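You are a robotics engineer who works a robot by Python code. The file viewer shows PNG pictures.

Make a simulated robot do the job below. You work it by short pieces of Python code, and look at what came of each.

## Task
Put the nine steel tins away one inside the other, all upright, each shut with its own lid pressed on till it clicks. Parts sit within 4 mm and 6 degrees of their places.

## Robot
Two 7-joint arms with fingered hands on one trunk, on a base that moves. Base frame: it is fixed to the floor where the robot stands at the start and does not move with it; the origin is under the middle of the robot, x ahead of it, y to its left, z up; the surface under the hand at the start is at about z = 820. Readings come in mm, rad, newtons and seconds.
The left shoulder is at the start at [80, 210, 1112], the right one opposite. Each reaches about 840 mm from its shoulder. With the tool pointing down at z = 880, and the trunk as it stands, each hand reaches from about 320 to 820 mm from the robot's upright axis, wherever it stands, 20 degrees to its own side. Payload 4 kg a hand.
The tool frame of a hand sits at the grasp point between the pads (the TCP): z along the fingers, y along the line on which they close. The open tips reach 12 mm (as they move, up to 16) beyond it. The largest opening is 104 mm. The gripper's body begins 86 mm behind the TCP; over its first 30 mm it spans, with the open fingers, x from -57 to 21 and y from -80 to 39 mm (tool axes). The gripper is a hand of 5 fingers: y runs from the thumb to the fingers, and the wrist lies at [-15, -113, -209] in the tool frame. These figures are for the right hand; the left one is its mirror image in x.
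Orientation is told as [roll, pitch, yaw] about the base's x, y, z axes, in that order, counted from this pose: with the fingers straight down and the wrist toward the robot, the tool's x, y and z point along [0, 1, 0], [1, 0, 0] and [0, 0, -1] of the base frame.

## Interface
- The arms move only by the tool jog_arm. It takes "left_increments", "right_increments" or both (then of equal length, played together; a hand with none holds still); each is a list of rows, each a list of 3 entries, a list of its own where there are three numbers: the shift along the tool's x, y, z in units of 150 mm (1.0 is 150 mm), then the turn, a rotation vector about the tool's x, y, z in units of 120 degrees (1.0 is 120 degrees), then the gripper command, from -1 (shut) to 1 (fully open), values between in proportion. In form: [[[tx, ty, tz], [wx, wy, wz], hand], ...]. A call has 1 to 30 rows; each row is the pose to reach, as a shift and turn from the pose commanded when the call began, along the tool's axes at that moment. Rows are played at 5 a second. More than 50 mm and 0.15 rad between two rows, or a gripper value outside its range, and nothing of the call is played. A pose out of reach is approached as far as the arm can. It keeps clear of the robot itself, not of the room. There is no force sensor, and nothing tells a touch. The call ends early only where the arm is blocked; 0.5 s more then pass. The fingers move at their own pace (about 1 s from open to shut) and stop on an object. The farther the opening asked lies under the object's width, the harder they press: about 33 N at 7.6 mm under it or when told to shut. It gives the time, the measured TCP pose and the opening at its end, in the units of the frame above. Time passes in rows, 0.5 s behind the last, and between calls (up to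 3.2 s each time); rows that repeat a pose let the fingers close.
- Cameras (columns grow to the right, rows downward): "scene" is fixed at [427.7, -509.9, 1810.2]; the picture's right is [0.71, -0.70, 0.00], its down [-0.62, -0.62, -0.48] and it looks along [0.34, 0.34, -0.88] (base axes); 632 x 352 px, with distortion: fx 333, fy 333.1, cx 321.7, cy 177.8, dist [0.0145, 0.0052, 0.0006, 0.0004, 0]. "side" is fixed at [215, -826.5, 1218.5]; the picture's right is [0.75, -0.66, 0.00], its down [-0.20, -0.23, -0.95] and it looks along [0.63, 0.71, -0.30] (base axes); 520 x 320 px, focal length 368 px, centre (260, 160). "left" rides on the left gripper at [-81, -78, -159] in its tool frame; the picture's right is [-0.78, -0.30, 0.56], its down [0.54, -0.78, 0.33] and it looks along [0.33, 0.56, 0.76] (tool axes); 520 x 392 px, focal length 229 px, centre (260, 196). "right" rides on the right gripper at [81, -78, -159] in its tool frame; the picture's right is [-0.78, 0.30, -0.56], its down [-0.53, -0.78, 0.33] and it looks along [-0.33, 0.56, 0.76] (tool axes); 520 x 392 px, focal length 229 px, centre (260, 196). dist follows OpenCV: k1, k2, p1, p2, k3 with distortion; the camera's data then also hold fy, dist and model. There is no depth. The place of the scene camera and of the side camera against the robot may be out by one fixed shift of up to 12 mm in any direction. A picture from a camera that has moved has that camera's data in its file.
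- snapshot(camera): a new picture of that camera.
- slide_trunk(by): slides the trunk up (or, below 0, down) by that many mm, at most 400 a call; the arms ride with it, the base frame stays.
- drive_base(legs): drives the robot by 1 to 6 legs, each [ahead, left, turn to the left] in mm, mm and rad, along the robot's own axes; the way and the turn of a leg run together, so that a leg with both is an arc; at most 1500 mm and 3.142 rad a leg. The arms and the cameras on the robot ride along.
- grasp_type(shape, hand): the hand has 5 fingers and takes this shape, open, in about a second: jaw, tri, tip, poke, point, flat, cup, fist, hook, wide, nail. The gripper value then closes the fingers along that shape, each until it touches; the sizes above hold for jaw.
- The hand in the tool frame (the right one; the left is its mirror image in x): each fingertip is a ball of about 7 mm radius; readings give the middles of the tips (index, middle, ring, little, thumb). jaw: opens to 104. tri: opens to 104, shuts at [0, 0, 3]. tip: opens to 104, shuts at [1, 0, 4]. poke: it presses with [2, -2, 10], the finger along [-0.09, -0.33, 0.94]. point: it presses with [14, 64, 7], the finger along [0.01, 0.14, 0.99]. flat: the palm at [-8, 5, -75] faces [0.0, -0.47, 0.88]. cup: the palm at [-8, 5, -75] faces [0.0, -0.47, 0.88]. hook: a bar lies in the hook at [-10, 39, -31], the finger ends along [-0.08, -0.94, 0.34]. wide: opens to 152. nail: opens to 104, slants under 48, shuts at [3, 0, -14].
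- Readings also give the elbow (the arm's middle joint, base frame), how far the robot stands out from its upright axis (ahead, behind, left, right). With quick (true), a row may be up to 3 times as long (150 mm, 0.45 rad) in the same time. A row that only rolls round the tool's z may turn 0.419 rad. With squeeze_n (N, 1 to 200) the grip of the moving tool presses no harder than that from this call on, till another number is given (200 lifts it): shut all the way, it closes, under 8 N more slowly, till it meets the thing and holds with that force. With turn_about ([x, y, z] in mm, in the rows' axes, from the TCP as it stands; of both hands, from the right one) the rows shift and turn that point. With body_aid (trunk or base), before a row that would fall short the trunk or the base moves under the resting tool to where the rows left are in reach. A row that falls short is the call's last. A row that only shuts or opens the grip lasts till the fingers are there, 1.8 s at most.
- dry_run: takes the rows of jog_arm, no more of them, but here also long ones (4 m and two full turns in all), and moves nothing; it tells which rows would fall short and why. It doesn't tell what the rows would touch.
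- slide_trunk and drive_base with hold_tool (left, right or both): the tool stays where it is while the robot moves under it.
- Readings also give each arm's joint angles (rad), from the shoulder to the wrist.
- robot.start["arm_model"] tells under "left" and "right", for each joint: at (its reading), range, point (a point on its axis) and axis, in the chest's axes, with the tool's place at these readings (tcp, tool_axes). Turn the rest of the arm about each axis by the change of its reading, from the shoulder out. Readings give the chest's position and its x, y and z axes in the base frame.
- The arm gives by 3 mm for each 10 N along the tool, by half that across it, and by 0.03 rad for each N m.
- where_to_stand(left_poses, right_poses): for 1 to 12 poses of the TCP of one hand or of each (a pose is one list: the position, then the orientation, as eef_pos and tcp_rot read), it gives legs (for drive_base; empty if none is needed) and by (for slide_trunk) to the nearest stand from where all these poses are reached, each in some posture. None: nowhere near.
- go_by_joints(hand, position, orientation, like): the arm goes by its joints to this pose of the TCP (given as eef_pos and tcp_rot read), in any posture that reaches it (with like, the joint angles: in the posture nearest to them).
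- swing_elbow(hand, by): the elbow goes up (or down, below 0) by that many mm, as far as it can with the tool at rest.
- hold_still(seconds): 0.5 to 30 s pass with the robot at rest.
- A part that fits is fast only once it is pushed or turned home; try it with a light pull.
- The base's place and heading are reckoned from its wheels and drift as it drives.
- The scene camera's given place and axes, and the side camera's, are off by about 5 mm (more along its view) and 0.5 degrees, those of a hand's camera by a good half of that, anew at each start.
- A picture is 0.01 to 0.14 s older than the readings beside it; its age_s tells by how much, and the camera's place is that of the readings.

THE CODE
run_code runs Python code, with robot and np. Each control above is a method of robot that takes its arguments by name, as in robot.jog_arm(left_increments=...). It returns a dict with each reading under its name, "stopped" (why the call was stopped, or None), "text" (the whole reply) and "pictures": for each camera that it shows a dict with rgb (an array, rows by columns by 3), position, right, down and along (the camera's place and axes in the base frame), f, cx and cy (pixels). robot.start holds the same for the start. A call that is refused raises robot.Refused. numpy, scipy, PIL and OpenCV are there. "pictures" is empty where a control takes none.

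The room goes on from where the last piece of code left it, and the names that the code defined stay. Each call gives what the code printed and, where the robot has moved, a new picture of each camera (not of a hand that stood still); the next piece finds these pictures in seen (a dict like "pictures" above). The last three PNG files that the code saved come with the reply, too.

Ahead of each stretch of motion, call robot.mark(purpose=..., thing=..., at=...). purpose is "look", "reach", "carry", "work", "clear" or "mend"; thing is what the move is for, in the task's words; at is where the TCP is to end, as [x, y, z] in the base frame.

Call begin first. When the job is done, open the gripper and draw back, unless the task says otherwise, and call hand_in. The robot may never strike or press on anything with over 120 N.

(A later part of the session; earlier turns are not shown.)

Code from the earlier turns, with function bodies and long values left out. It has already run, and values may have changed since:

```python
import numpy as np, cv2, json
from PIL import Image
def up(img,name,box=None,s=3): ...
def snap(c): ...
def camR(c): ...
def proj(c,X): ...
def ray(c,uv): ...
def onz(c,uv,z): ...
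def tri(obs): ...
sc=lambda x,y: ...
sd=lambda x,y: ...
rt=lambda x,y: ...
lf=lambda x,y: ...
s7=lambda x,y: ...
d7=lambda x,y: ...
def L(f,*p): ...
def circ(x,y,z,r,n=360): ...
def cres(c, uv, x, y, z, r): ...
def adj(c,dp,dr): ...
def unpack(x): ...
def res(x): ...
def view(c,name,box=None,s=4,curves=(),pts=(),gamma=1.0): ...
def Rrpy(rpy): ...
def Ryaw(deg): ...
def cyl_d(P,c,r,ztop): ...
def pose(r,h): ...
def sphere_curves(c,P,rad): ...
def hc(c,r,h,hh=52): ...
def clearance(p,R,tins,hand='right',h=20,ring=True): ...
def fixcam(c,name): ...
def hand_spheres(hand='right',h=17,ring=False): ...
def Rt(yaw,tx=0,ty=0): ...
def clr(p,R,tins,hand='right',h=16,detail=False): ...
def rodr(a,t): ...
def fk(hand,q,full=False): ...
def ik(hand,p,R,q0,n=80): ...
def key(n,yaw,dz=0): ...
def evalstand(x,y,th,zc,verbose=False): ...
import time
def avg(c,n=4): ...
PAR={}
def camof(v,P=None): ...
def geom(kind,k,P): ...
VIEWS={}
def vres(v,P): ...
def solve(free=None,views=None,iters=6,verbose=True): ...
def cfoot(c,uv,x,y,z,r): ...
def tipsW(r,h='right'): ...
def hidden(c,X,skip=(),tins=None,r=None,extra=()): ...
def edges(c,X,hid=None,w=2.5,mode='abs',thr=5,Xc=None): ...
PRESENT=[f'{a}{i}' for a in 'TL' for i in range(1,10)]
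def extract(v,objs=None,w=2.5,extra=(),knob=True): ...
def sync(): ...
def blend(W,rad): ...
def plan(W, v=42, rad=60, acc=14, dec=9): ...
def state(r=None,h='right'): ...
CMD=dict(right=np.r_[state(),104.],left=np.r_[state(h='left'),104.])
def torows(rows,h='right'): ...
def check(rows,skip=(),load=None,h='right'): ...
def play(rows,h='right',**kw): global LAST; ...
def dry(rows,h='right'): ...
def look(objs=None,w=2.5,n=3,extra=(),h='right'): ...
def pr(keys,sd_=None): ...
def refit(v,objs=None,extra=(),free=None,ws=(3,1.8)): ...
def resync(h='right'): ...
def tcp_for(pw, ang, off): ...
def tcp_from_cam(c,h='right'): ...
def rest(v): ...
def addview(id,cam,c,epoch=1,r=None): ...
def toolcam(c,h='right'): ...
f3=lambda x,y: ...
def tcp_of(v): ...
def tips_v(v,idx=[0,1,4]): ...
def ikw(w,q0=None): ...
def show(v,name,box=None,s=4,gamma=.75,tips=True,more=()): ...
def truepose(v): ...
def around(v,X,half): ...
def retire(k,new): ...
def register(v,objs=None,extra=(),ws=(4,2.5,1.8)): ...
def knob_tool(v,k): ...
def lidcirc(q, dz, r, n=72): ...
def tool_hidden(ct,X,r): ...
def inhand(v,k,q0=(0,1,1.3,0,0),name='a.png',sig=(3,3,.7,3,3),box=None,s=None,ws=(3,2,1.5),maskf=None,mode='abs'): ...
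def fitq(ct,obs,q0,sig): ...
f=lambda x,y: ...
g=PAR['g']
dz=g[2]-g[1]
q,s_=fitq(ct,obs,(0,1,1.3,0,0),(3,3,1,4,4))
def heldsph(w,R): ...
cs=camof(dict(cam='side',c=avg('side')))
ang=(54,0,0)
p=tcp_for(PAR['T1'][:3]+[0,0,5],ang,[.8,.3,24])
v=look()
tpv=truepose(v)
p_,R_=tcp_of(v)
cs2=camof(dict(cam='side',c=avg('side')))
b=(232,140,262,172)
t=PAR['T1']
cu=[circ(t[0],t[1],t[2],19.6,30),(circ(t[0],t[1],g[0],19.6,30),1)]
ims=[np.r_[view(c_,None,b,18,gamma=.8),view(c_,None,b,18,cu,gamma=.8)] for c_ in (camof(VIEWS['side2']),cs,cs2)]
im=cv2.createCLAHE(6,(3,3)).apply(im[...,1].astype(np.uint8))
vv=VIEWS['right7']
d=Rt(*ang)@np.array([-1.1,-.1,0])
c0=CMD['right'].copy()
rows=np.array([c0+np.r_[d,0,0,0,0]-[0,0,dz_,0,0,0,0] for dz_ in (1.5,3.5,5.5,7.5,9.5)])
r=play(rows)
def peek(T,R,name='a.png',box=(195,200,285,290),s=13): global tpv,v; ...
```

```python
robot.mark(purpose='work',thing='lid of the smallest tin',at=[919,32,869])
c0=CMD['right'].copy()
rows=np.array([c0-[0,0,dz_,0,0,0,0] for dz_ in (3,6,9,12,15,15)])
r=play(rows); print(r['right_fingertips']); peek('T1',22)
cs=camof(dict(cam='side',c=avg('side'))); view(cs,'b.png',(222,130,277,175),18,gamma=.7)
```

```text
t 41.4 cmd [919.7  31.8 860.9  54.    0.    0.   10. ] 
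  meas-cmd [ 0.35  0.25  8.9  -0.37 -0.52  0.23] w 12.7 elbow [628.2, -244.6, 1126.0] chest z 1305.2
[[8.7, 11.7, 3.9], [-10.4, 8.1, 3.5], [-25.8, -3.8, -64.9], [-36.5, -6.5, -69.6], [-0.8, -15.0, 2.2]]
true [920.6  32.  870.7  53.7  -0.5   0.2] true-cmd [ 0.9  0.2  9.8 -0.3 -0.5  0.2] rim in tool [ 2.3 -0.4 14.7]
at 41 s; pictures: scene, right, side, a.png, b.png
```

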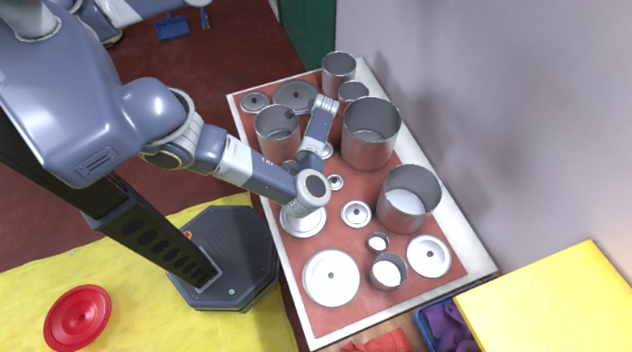

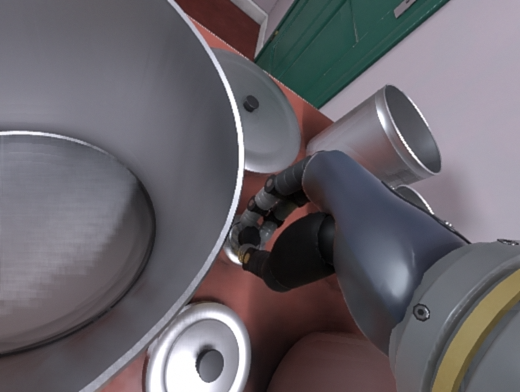

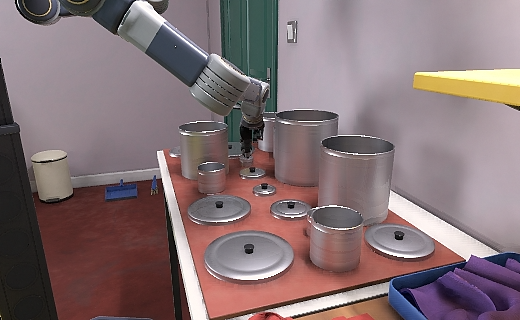

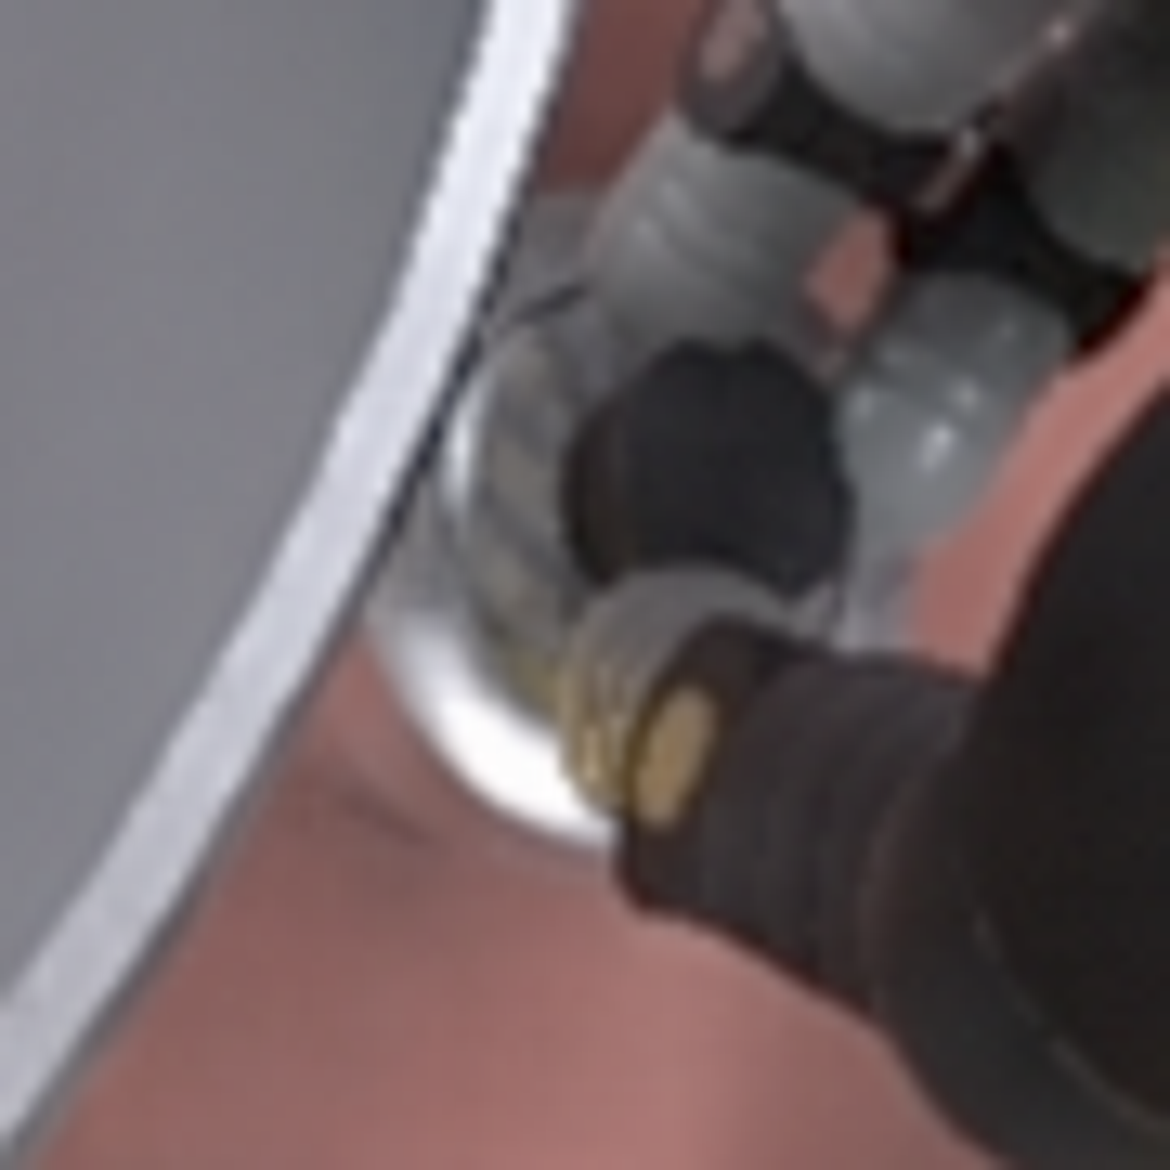

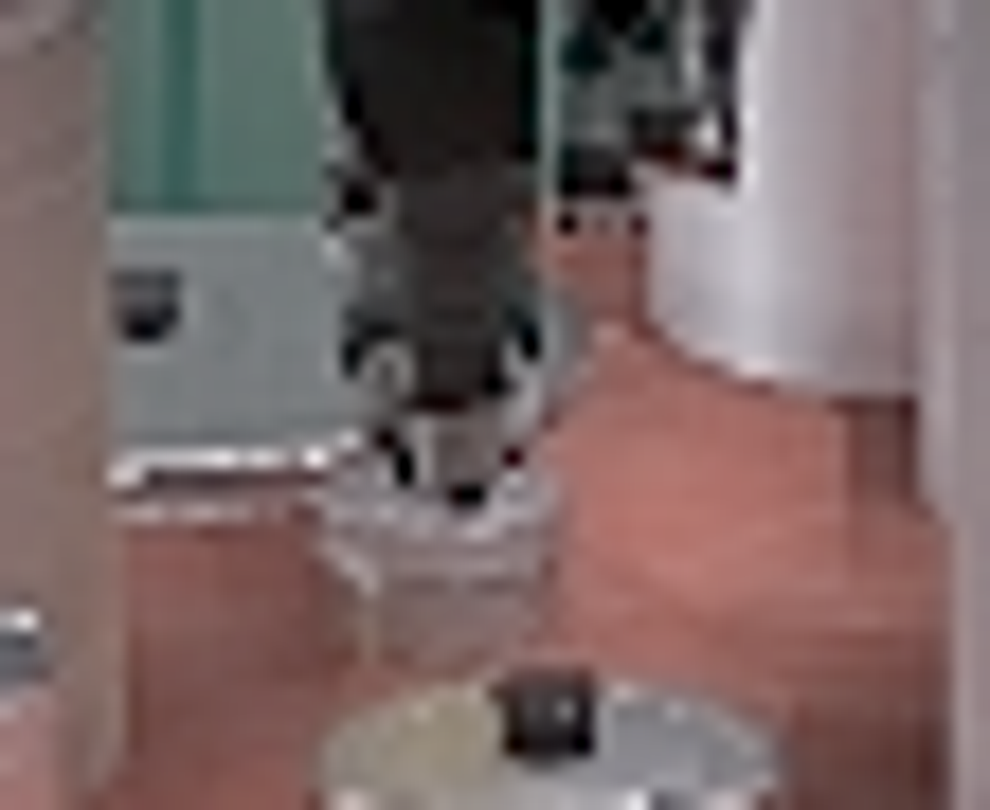

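```python
c0=CMD['right'].copy()
rows=np.array([c0-[0,0,dz_,0,0,0,0] for dz_ in (3.5,7,7)])
r=play(rows); print(r['right_fingertips']); peek('T1',22)
```

```text
t 42.1 cmd [919.7  31.8 853.9  54.    0.    0.   10. ] 
  meas-cmd [ 0.75  0.65 16.   -0.43 -0.69  0.23] w 12.4 elbow [627.3, -244.9, 1123.2] chest z 1305.1
[[8.9, 10.7, 4.0], [-10.4, 8.1, 3.5], [-25.8, -3.8, -64.9], [-36.5, -6.5, -69.6], [-0.3, -14.9, 2.3]]
true [920.9  32.4 870.7  53.6  -0.6   0.1] true-cmd [ 1.2  0.7 16.9 -0.4 -0.6  0.1] rim in tool [ 2.3 -1.  14.7]
at 42 s; pictures: scene, side, a.png
```

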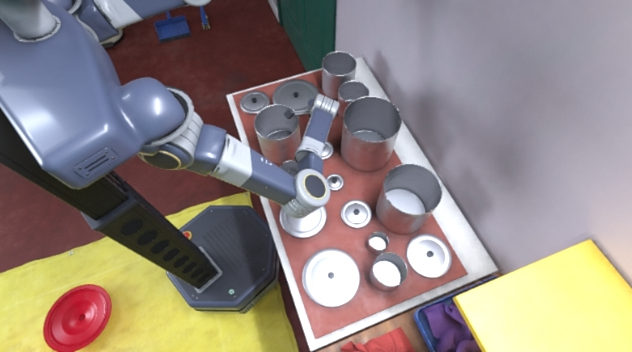

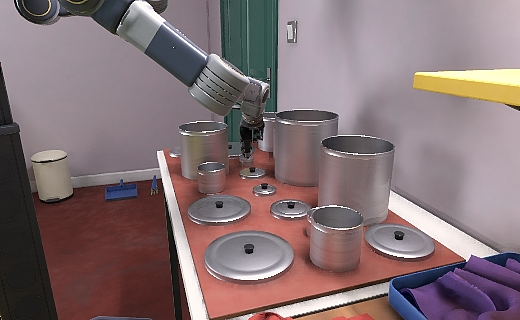

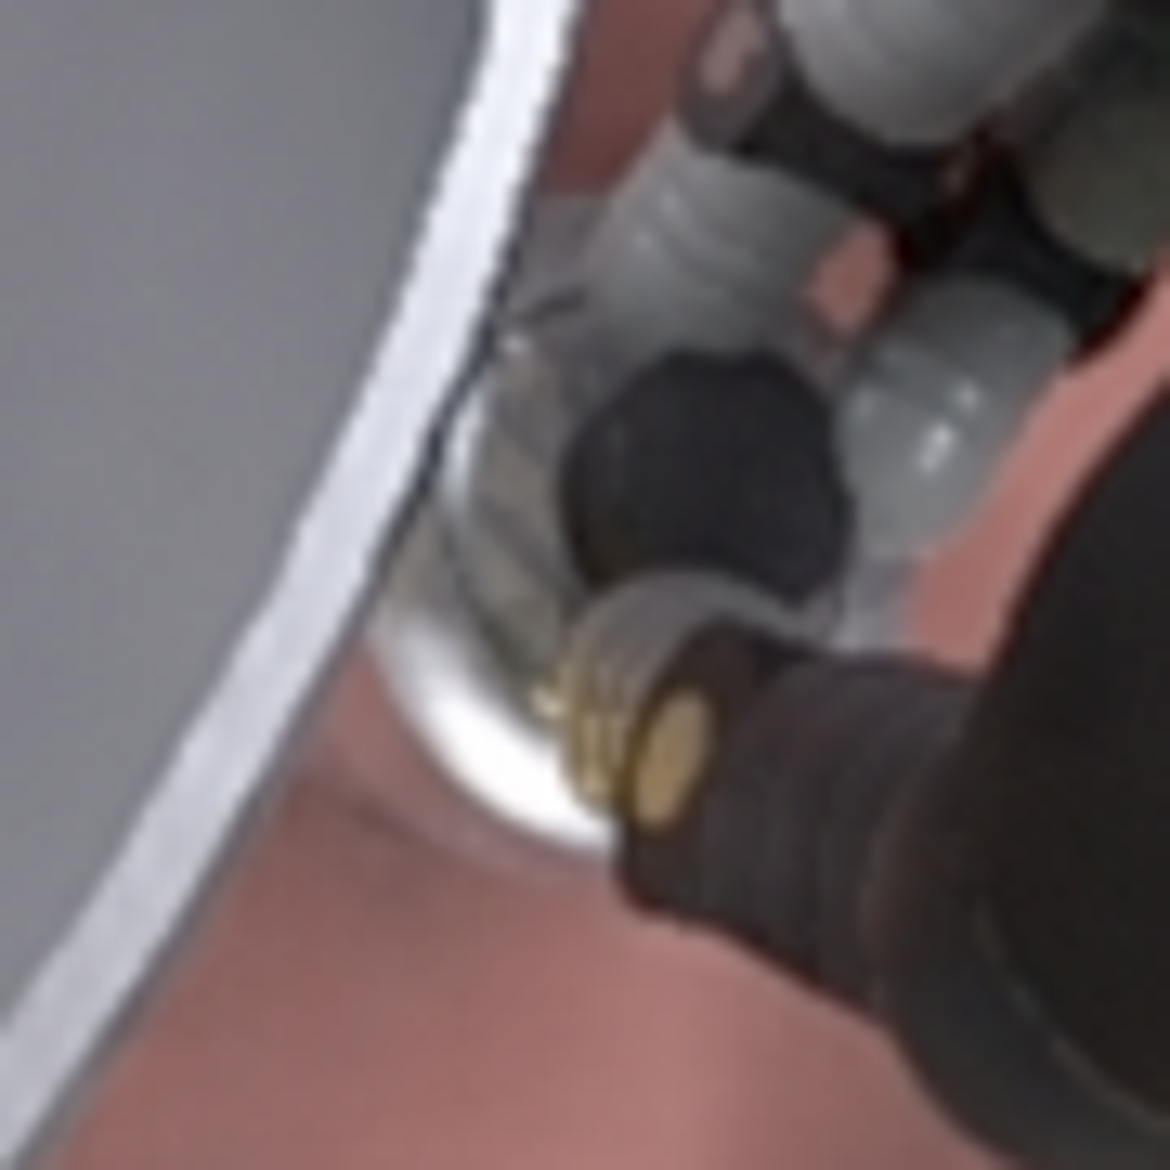

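```python
robot.mark(purpose='work',thing='smallest tin with its lid',at=[920,32,887])
c0=CMD['right'].copy()
rows=np.array([[*c0[:2],z_,*c0[3:]] for z_ in (862,870,874,880,887)])
r=play(rows); print(r['right_fingertips']); peek('T1',22)
cs=camof(dict(cam='side',c=avg('side'))); view(cs,'b.png',(222,130,277,175),18,gamma=.7)
```

```text
t 43.7 cmd [919.7  31.8 887.   54.    0.    0.   10. ] 
  meas-cmd [ 3.55  0.05 -0.7  -0.2  -0.17  0.29] w 10.7 elbow [630.0, -253.0, 1134.2] chest z 1303.9
[[9.4, 12.0, 3.5], [-8.8, 8.8, 4.0], [-24.8, -4.7, -64.5], [-36.3, -6.6, -68.5], [-0.1, -15.5, 3.1]]
true [921.3  30.9 887.3  53.8  -0.1   0.1] true-cmd [ 1.6 -0.8  0.3 -0.2 -0.1  0.1] rim in tool [ 3.4  0.  31.2]
at 44 s; pictures: scene, right, side, a.png, b.png
```

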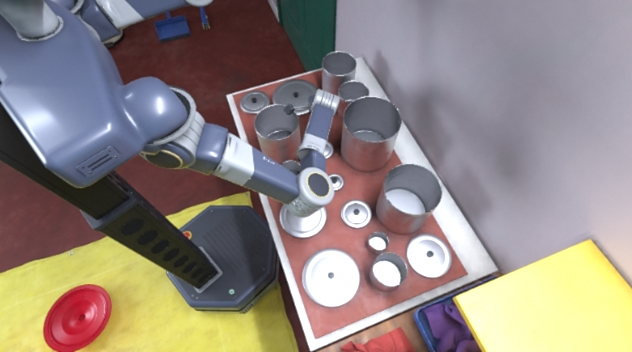

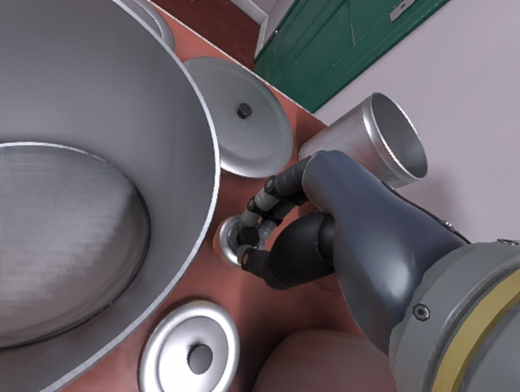

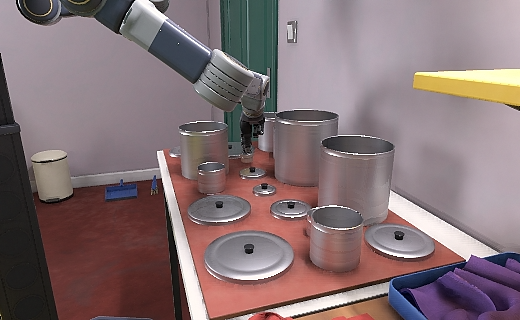

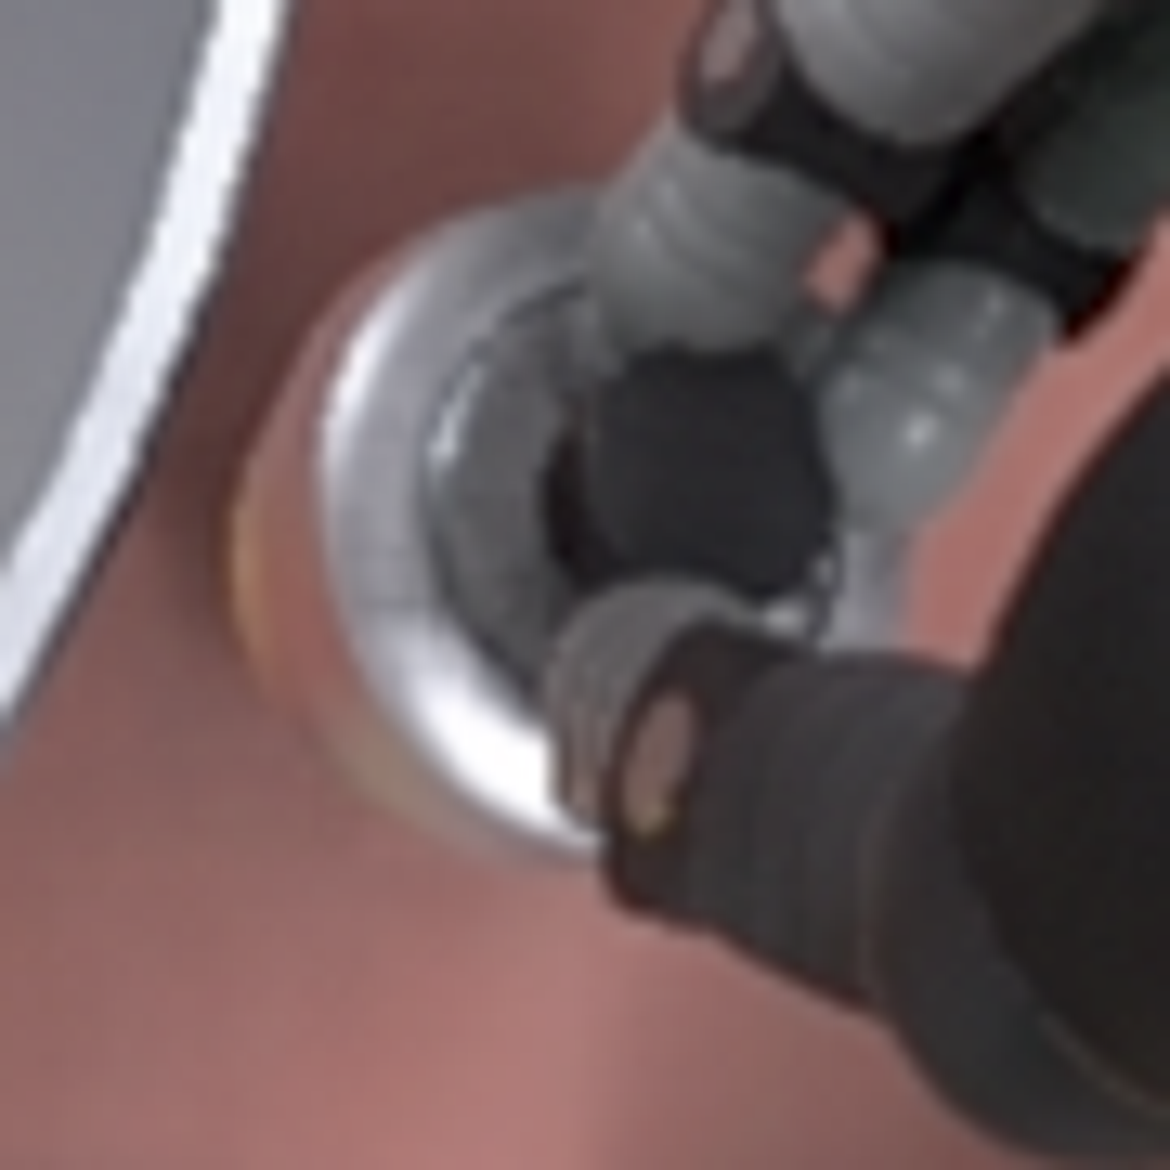

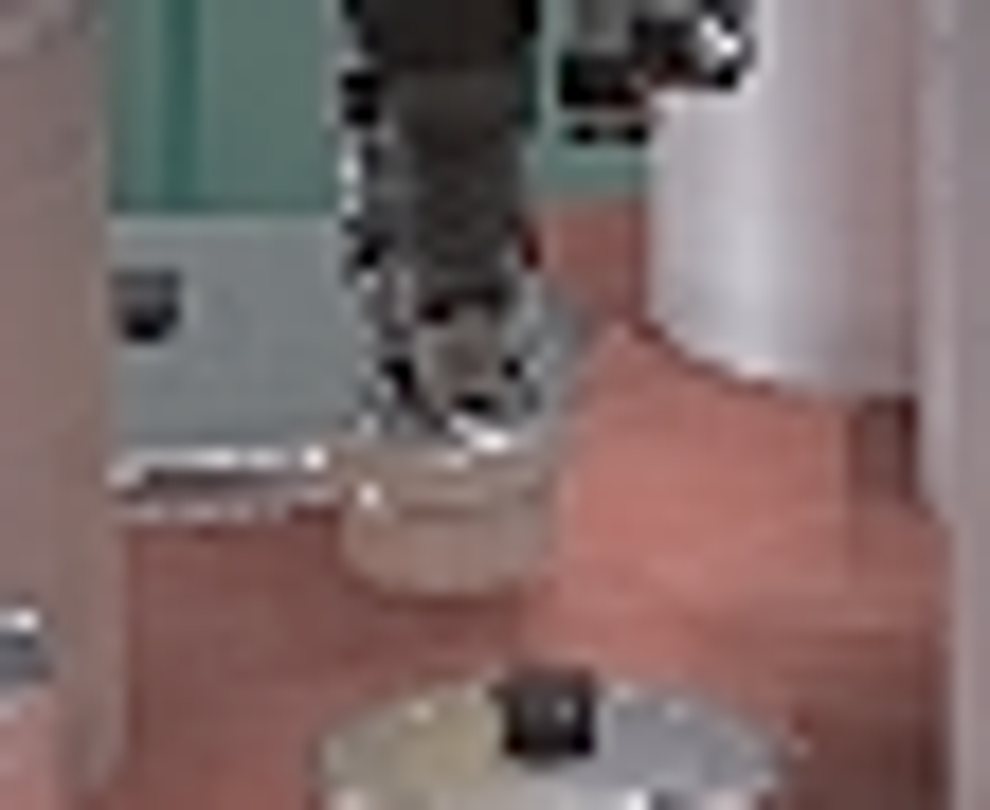

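```python
PRESENT.remove('T1'); CMD['right'][:3]=.3*CMD['right'][:3]+.7*tpv[:3]
pr(['T2','T4','T8']); x,y=PAR['T2'][:2]
tins=[k for k in PRESENT if k[0]=='T' and k!='T2']
for yw in range(-25,21,5): print(yw,[float(clr(np.array([x,y,872.]),Rt(yw,0,ty),tins,h=10)) for ty in (0,-4)],clr(np.array([x,y,872.]),Rt(yw),tins,h=10,detail=True)[:2])
ang=(3,0,0)
W=[CMD['right'],[915,27,935,52,0,0,10],[820,-60,955,32,0,0,10],[760,-250,955,12,0,0,10],[x-1,y-1,948,*ang,10]]
rows=plan(W,v=40,rad=70,acc=10,dec=9); print(check(rows,load=(23,42))); dry(rows)
```

```text
T2 [ 751.5 -404.9  876.9   25.9] 
T4 [ 701.7 -480.1  916.1   43.8] 
T8 [ 889.5 -386.2  993.    76.6] 
-25 [-1.3, 2.0] [(np.float64(-1.3), 'T4', (-40, 5, -44)), (np.float64(14.5), 'T8', (10, 39, -38))]
-20 [0.5, 3.6] [(np.float64(0.5), 'T4', (-40, 5, -44)), (np.float64(13.2), 'T8', (10, 39, -38))]
-15 [2.8, 5.6] [(np.float64(2.8), 'T4', (-40, 5, -44)), (np.float64(12.3), 'T8', (10, 39, -38))]
-10 [4.1, 7.9] [(np.float64(4.1), 'T4', (-38, -2, -50)), (np.float64(11.8), 'T8', (10, 39, -38))]
-5 [5.9, 9.4] [(np.float64(5.9), 'T4', (-38, -2, -50)), (np.float64(11.3), 'T8', (-8, 45, -38))]
0 [8.0, 8.6] [(np.float64(8.0), 'T4', (-38, -2, -50)), (np.float64(9.3), 'T8', (-8, 45, -38))]
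5 [7.8, 7.4] [(np.float64(7.8), 'T8', (-8, 45, -38)), (np.float64(9.8), 'T4', (-36, -10, -56))]
10 [6.8, 6.7] [(np.float64(6.8), 'T8', (-8, 45, -38)), (np.float64(11.4), 'T4', (-36, -10, -56))]
15 [6.2, 6.5] [(np.float64(6.2), 'T8', (-8, 45, -38)), (np.float64(11.1), 'T4', (0, -33, -45))]
20 [6.2, 6.8] [(np.float64(6.2), 'T8', (-8, 45, -38)), (np.float64(8.7), 'T4', (0, -33, -45))]
18 rows; hand clearance (np.float64(6.5), 'T8', (-8, 43, -38)) at row 14; load (20.0, 'T4', 17)
every row is in reach
right fingertips at the last pose, as now bent (base frame): [[761.0, -395.0, 942.0], [759.0, -413.0, 942.0], [745.0, -430.0, 1009.0], [745.0, -441.0, 1014.0], [733.0, -406.0, 943.0]]
at 44 s; pictures: scene, side
```

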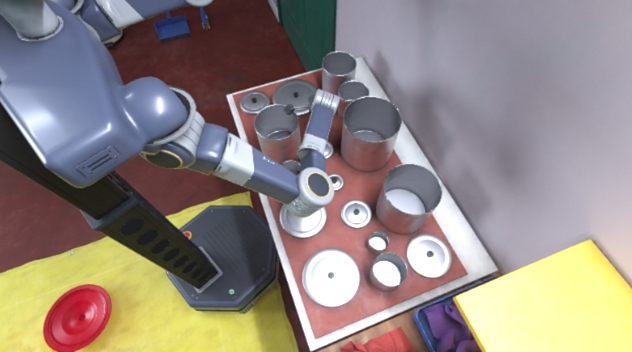

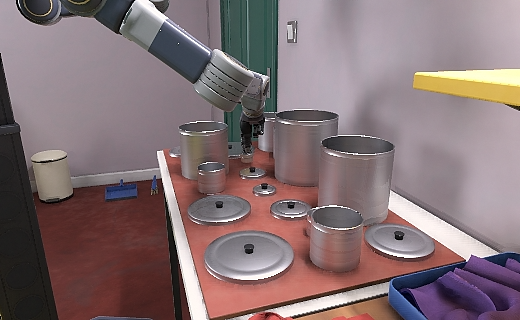

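```python
robot.mark(purpose='carry',thing='smallest tin, into the second tin',at=[751,-405,873])
ang=(0,0,0)
W=[CMD['right'],[915,27,935,52,0,0,10],[820,-60,958,32,0,0,10],[742,-260,962,10,0,0,10],[x-5,y,952,*ang,10]]
rows=plan(W,v=40,rad=70,acc=10,dec=9); print(check(rows,load=(23,42)))
r=play(rows); print(r['right_fingertips'])
v=look(); show(v,'a.png',None,3)
```

```text
18 rows; hand clearance (np.float64(13.0), 'T8', (-8, 43, -38)) at row 15; load (18.7, 'T4', 17)
t 47.8 cmd [ 746.5 -404.9  952.     0.     0.     0.    10. ] 
  meas-cmd [-1.58 -0.12 -3.1   0.06  0.06  0.17] w 11.9 elbow [378.9, -334.3, 1297.8] chest z 1307.6
[[9.4, 12.0, 3.5], [-8.7, 6.7, 2.6], [-25.1, -3.8, -64.9], [-37.0, -4.9, -70.0], [-0.4, -14.7, 2.6]]
at 48 s; pictures: scene, right, side, a.png
```

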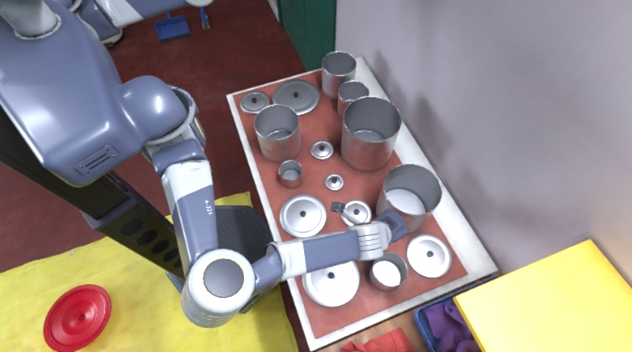

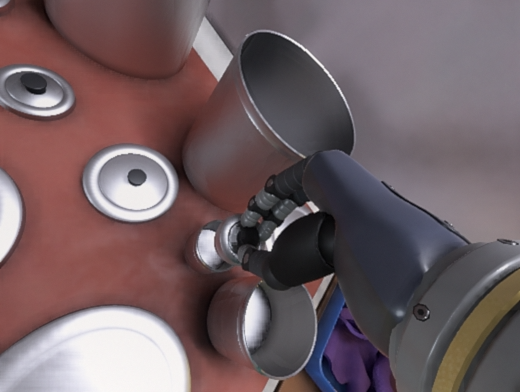

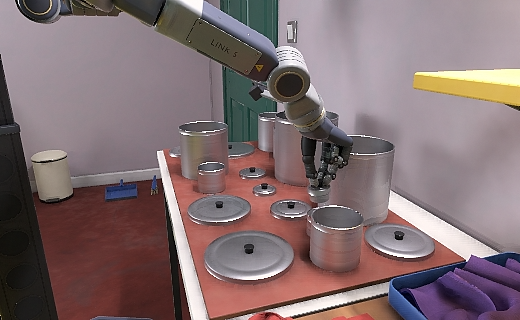

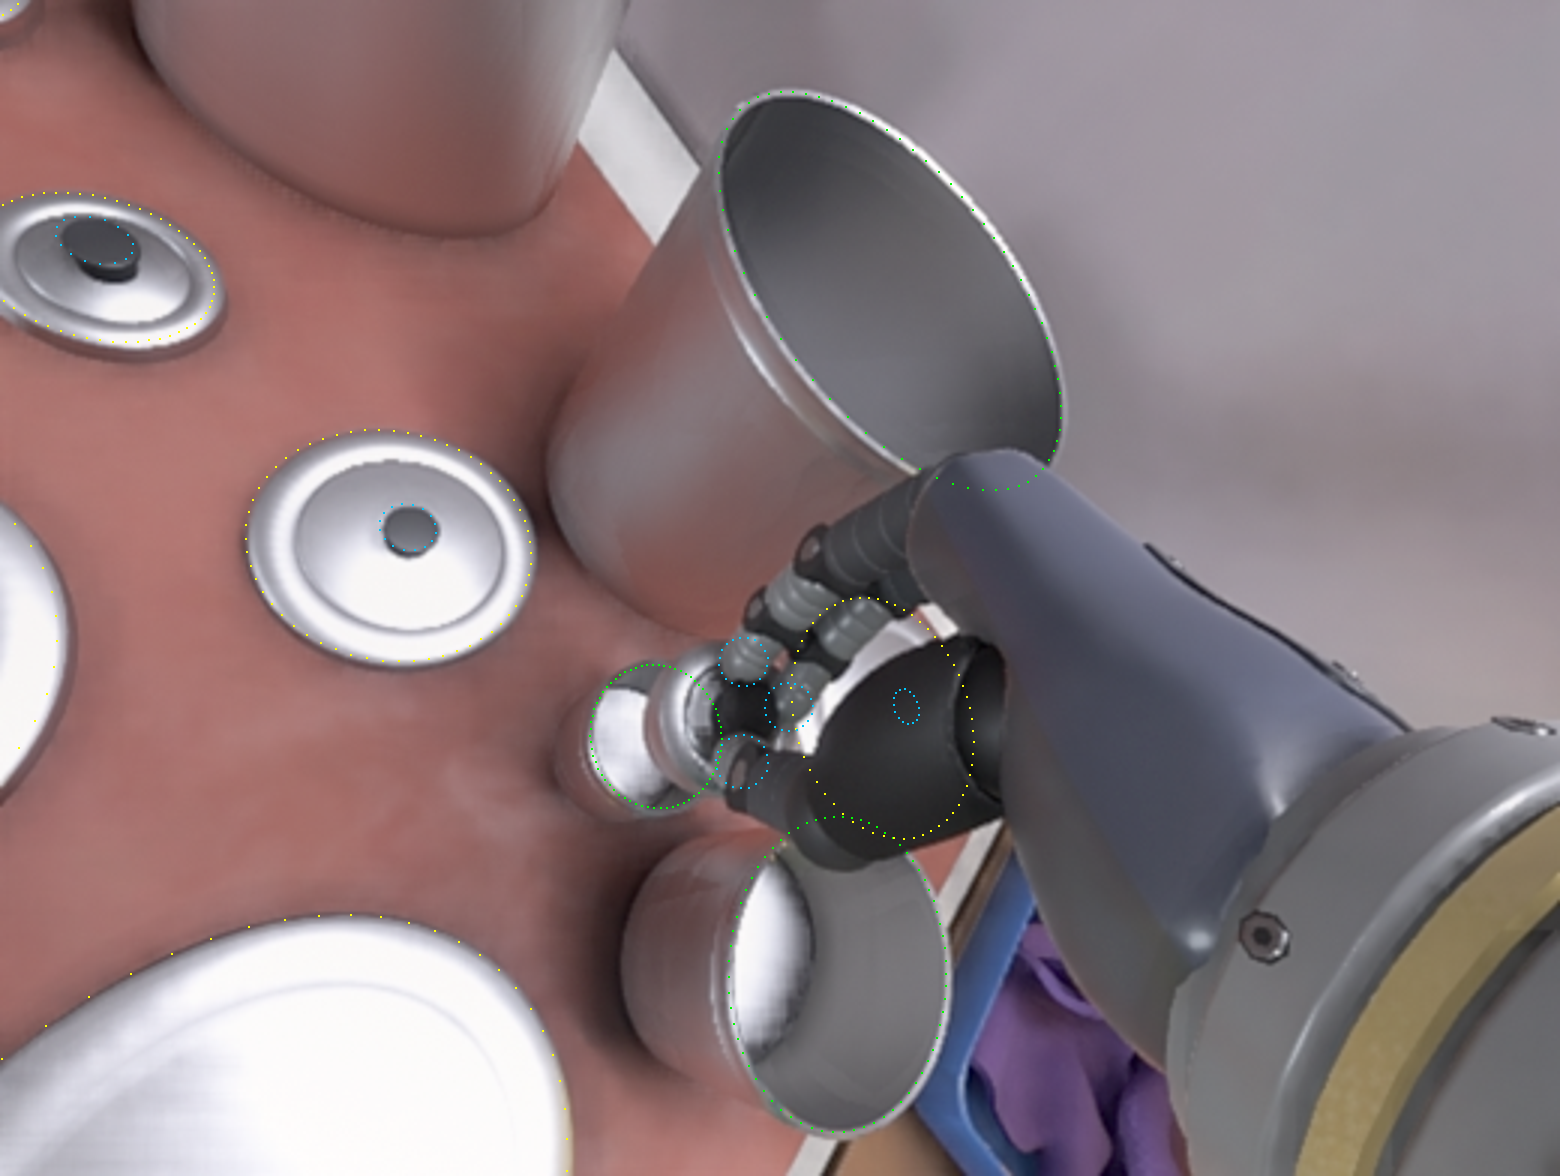

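```python
ex=[(CMD['right'][:3]-[0,0,18],27),(CMD['right'][:3]-[0,0,32],25)]
register(v,extra=ex); t0=time.time(); sd_=refit(v,extra=ex,ws=(2,)); print(time.time()-t0); pr(['m_right','g','T2','T4','T8','L2','L4','L8',v['id']],sd_)
tpv=truepose(v); print('true',tpv.round(1),'true-cmd',(tpv-CMD['right'][:6]).round(1),'rim in tool',(Rt(*tpv[3:]).T@(PAR['T2'][:3]-tpv[:3])).round(1))
p_,R_=tcp_of(v); q=np.array([1.8,.3,0,0,0])
show(v,'a.png',(180,200,280,290),12,tips=False,more=[(lidcirc(q,dz,22.4)@R_.T+p_,2),(lidcirc(q,g[2],22.4)@R_.T+p_,3),(circ(*PAR['T2'][:3],PAR['T2'][3]+2.3,50),1)])
```

```text
view px 0.22713136198355077 {'rimT2': 12, 'rimT4': 50, 'rimT8': 74, 'lidL2': 43, 'knobL2': 9, 'lidL4': 90, 'knobL4': 13, 'lidL7': 15, 'lidL8': 35}
3.9414103031158447
m_right [ 1.331  1.419 -0.779  0.001 -0.006 -0.002] [0.354 0.366 0.62  0.001 0.001 0.001]
g [829.5  11.   23.2   9.2] [1.3 1.1 1.1 0. ]
T2 [ 751.7 -405.   876.7   26.1] [0.8 0.7 0.8 0.2]
T4 [ 701.8 -480.2  916.    43.6] [0.9 0.9 0.8 0.3]
T8 [ 889.7 -386.3  993.3   76.8] [0.8 0.7 0.7 0.3]
L2 [ 814.1 -167.4   29.6] [0.5 0.5 0.1]
L4 [ 782.7 -293.5   47.1] [0.6 0.6 0.2]
L8 [ 589.5 -373.9   81.1] [0.8 0.8 0.3]
right18 [-0.18  -0.574 -0.878 -0.001  0.001 -0.001] [0.593 0.627 0.536 0.001 0.001 0.001]
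true [ 744.6 -404.3  951.2    0.     0.     0.2] true-cmd [-1.9  0.6 -0.8  0.   0.   0.2] rim in tool [-1.   7.1 74.4]
at 48 s; pictures: a.png
```

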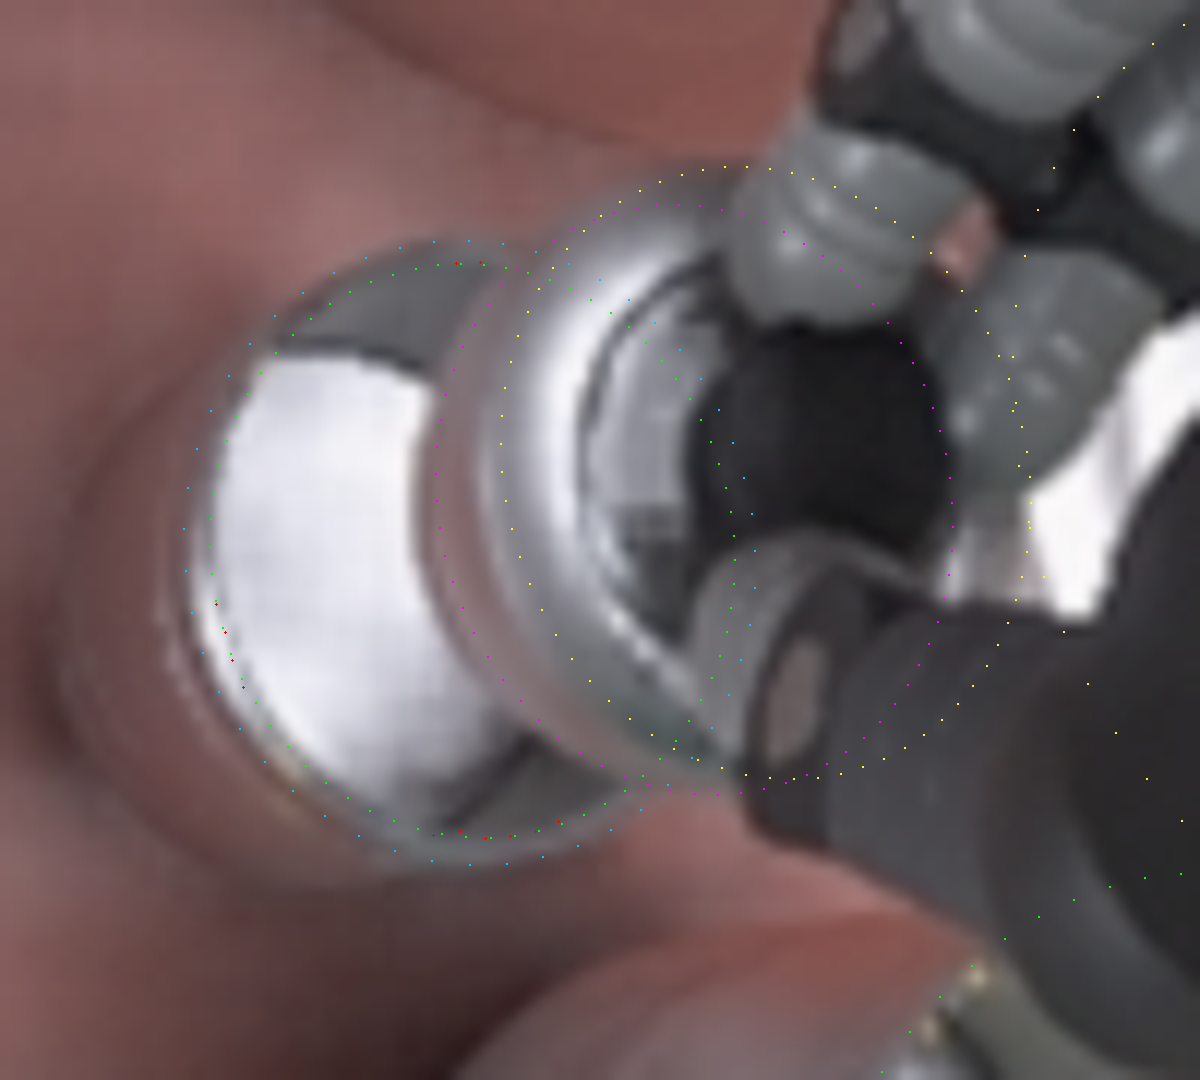

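```python
CMD['right'][:3]=tpv[:3]; ang=(0,0,0)
p=tcp_for(PAR['T2'][:3],ang,[2.0,-.5,2.5]); print(p)
rows=plan([CMD['right'],[*p[:2],930,*ang,10],[*p,*ang,10]],v=18,rad=15,acc=9,dec=4); print(check(rows,skip=['T2']))
r=play(rows); print(r['right_fingertips']); peek('T2',26,box=(190,190,300,300),s=11)
```

```text
[ 752.157 -407.021  879.228]
8 rows; hand clearance (np.float64(11.0), 'T8', (-8, 43, -38)) at row 3
t 50.1 cmd [ 752.2 -407.   879.2    0.     0.     0.    10. ] 
  meas-cmd [ 1.74  0.82 -0.43  0.06  0.06  0.17] w 11.4 elbow [394.4, -334.3, 1238.8] chest z 1301.1
[[9.4, 12.0, 3.5], [-8.7, 6.7, 2.6], [-25.6, -5.1, -64.5], [-36.9, -5.6, -68.8], [0.1, -14.9, 2.0]]
true [ 753.  -406.2  878.7    0.1   -0.1    0.2] true-cmd [ 0.9  0.8 -0.5  0.1 -0.1  0.2] rim in tool [ 1.2 -1.4  2. ]
at 50 s; pictures: scene, right, side, a.png
```

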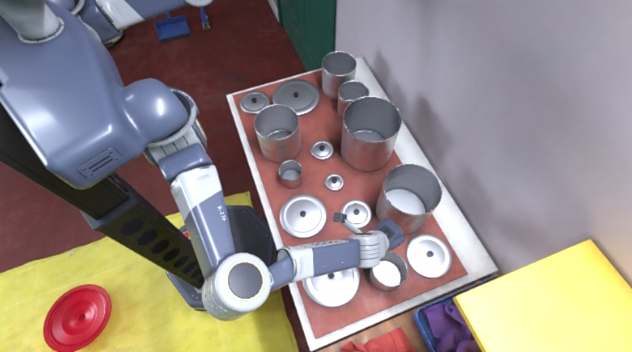

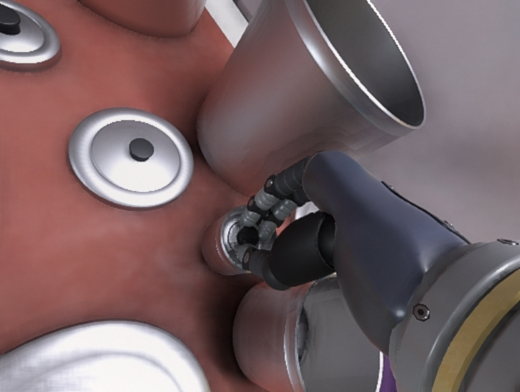

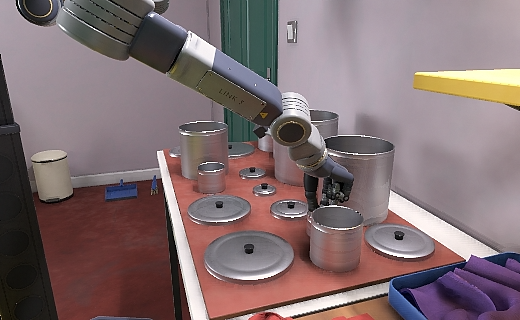

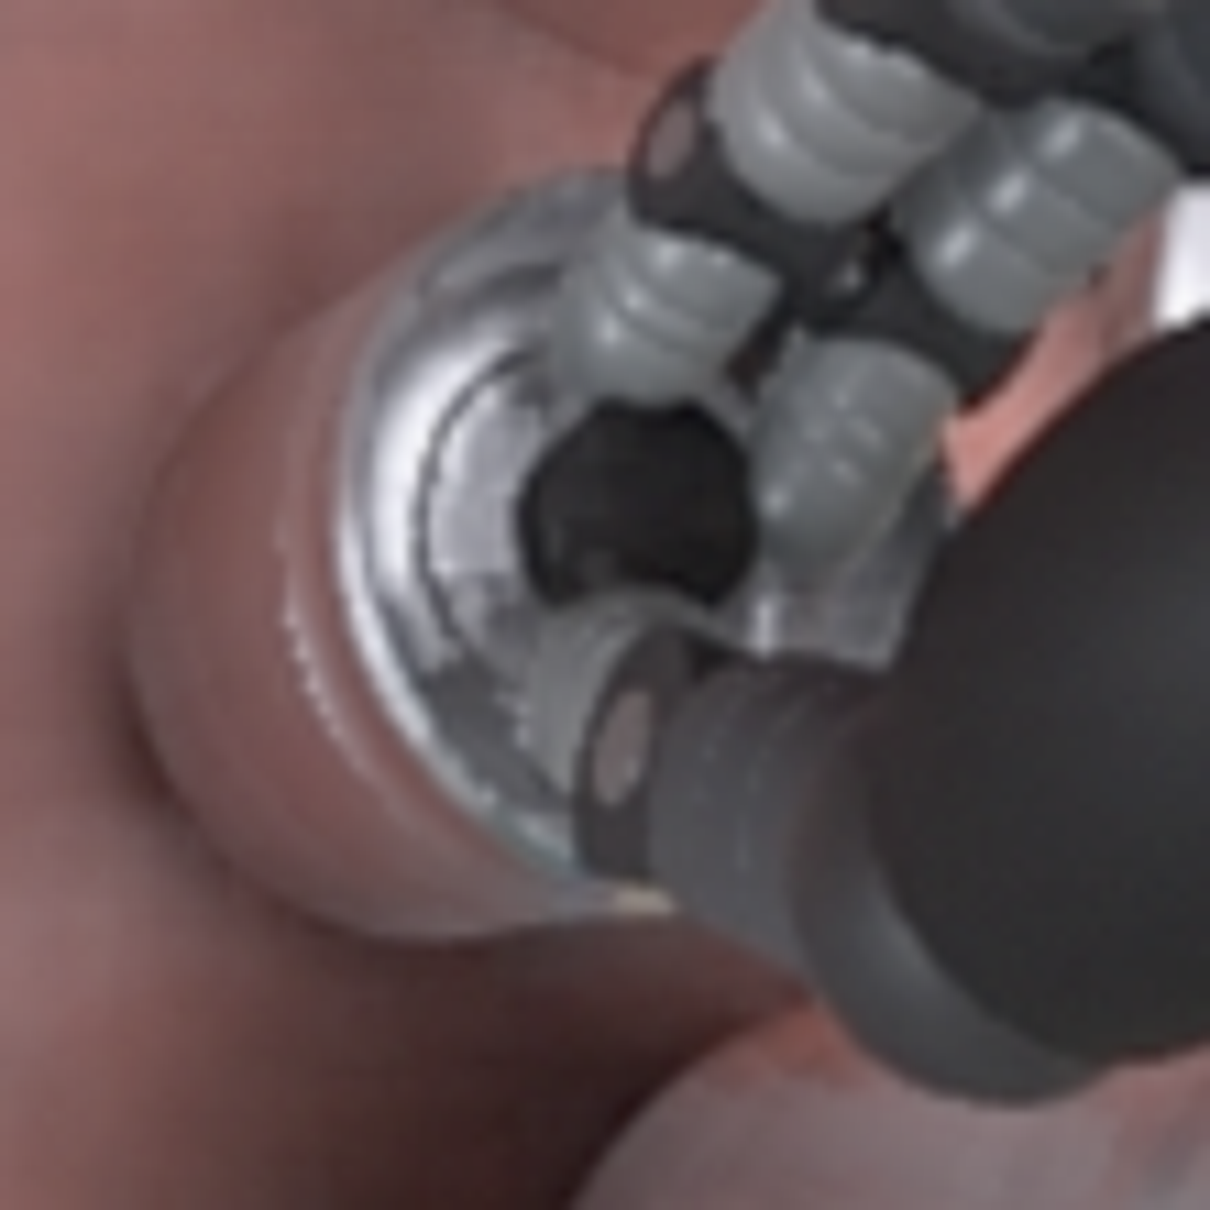

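```python
c0=CMD['right'].copy(); c0[:3]+=[-1,-.3,-2]
robot.mark(purpose='clear',thing='smallest tin',at=[748,-400,930])
rows=np.r_[[c0,c0],[[*c0[:6],16]]*2,plan([[*c0[:6],16],[c0[0],c0[1],900,0,0,0,16],[c0[0]-4,c0[1]+4,928,0,0,0,16]],v=25,acc=8,dec=12,rad=10)]
rows[rows[:,2]>892,6]=26
r=play(rows); print(r['right_fingertips'])
v=look(); register(v); show(v,'a.png',(170,195,280,295),11,tips=False)
```

```text
t 52.9 cmd [ 747.2 -403.3  928.     0.     0.     0.    26. ] 
  meas-cmd [-0.66  0.72 -1.8   0.06  0.06  0.17] w 26.1 elbow [382.6, -338.0, 1280.5] chest z 1307.2
[[8.8, 21.1, 3.8], [-8.0, 20.0, 3.6], [-25.4, -8.9, -56.3], [-37.1, -8.9, -63.6], [-1.2, -20.2, 2.9]]
at 53 s; pictures: scene, right, side, a.png
```

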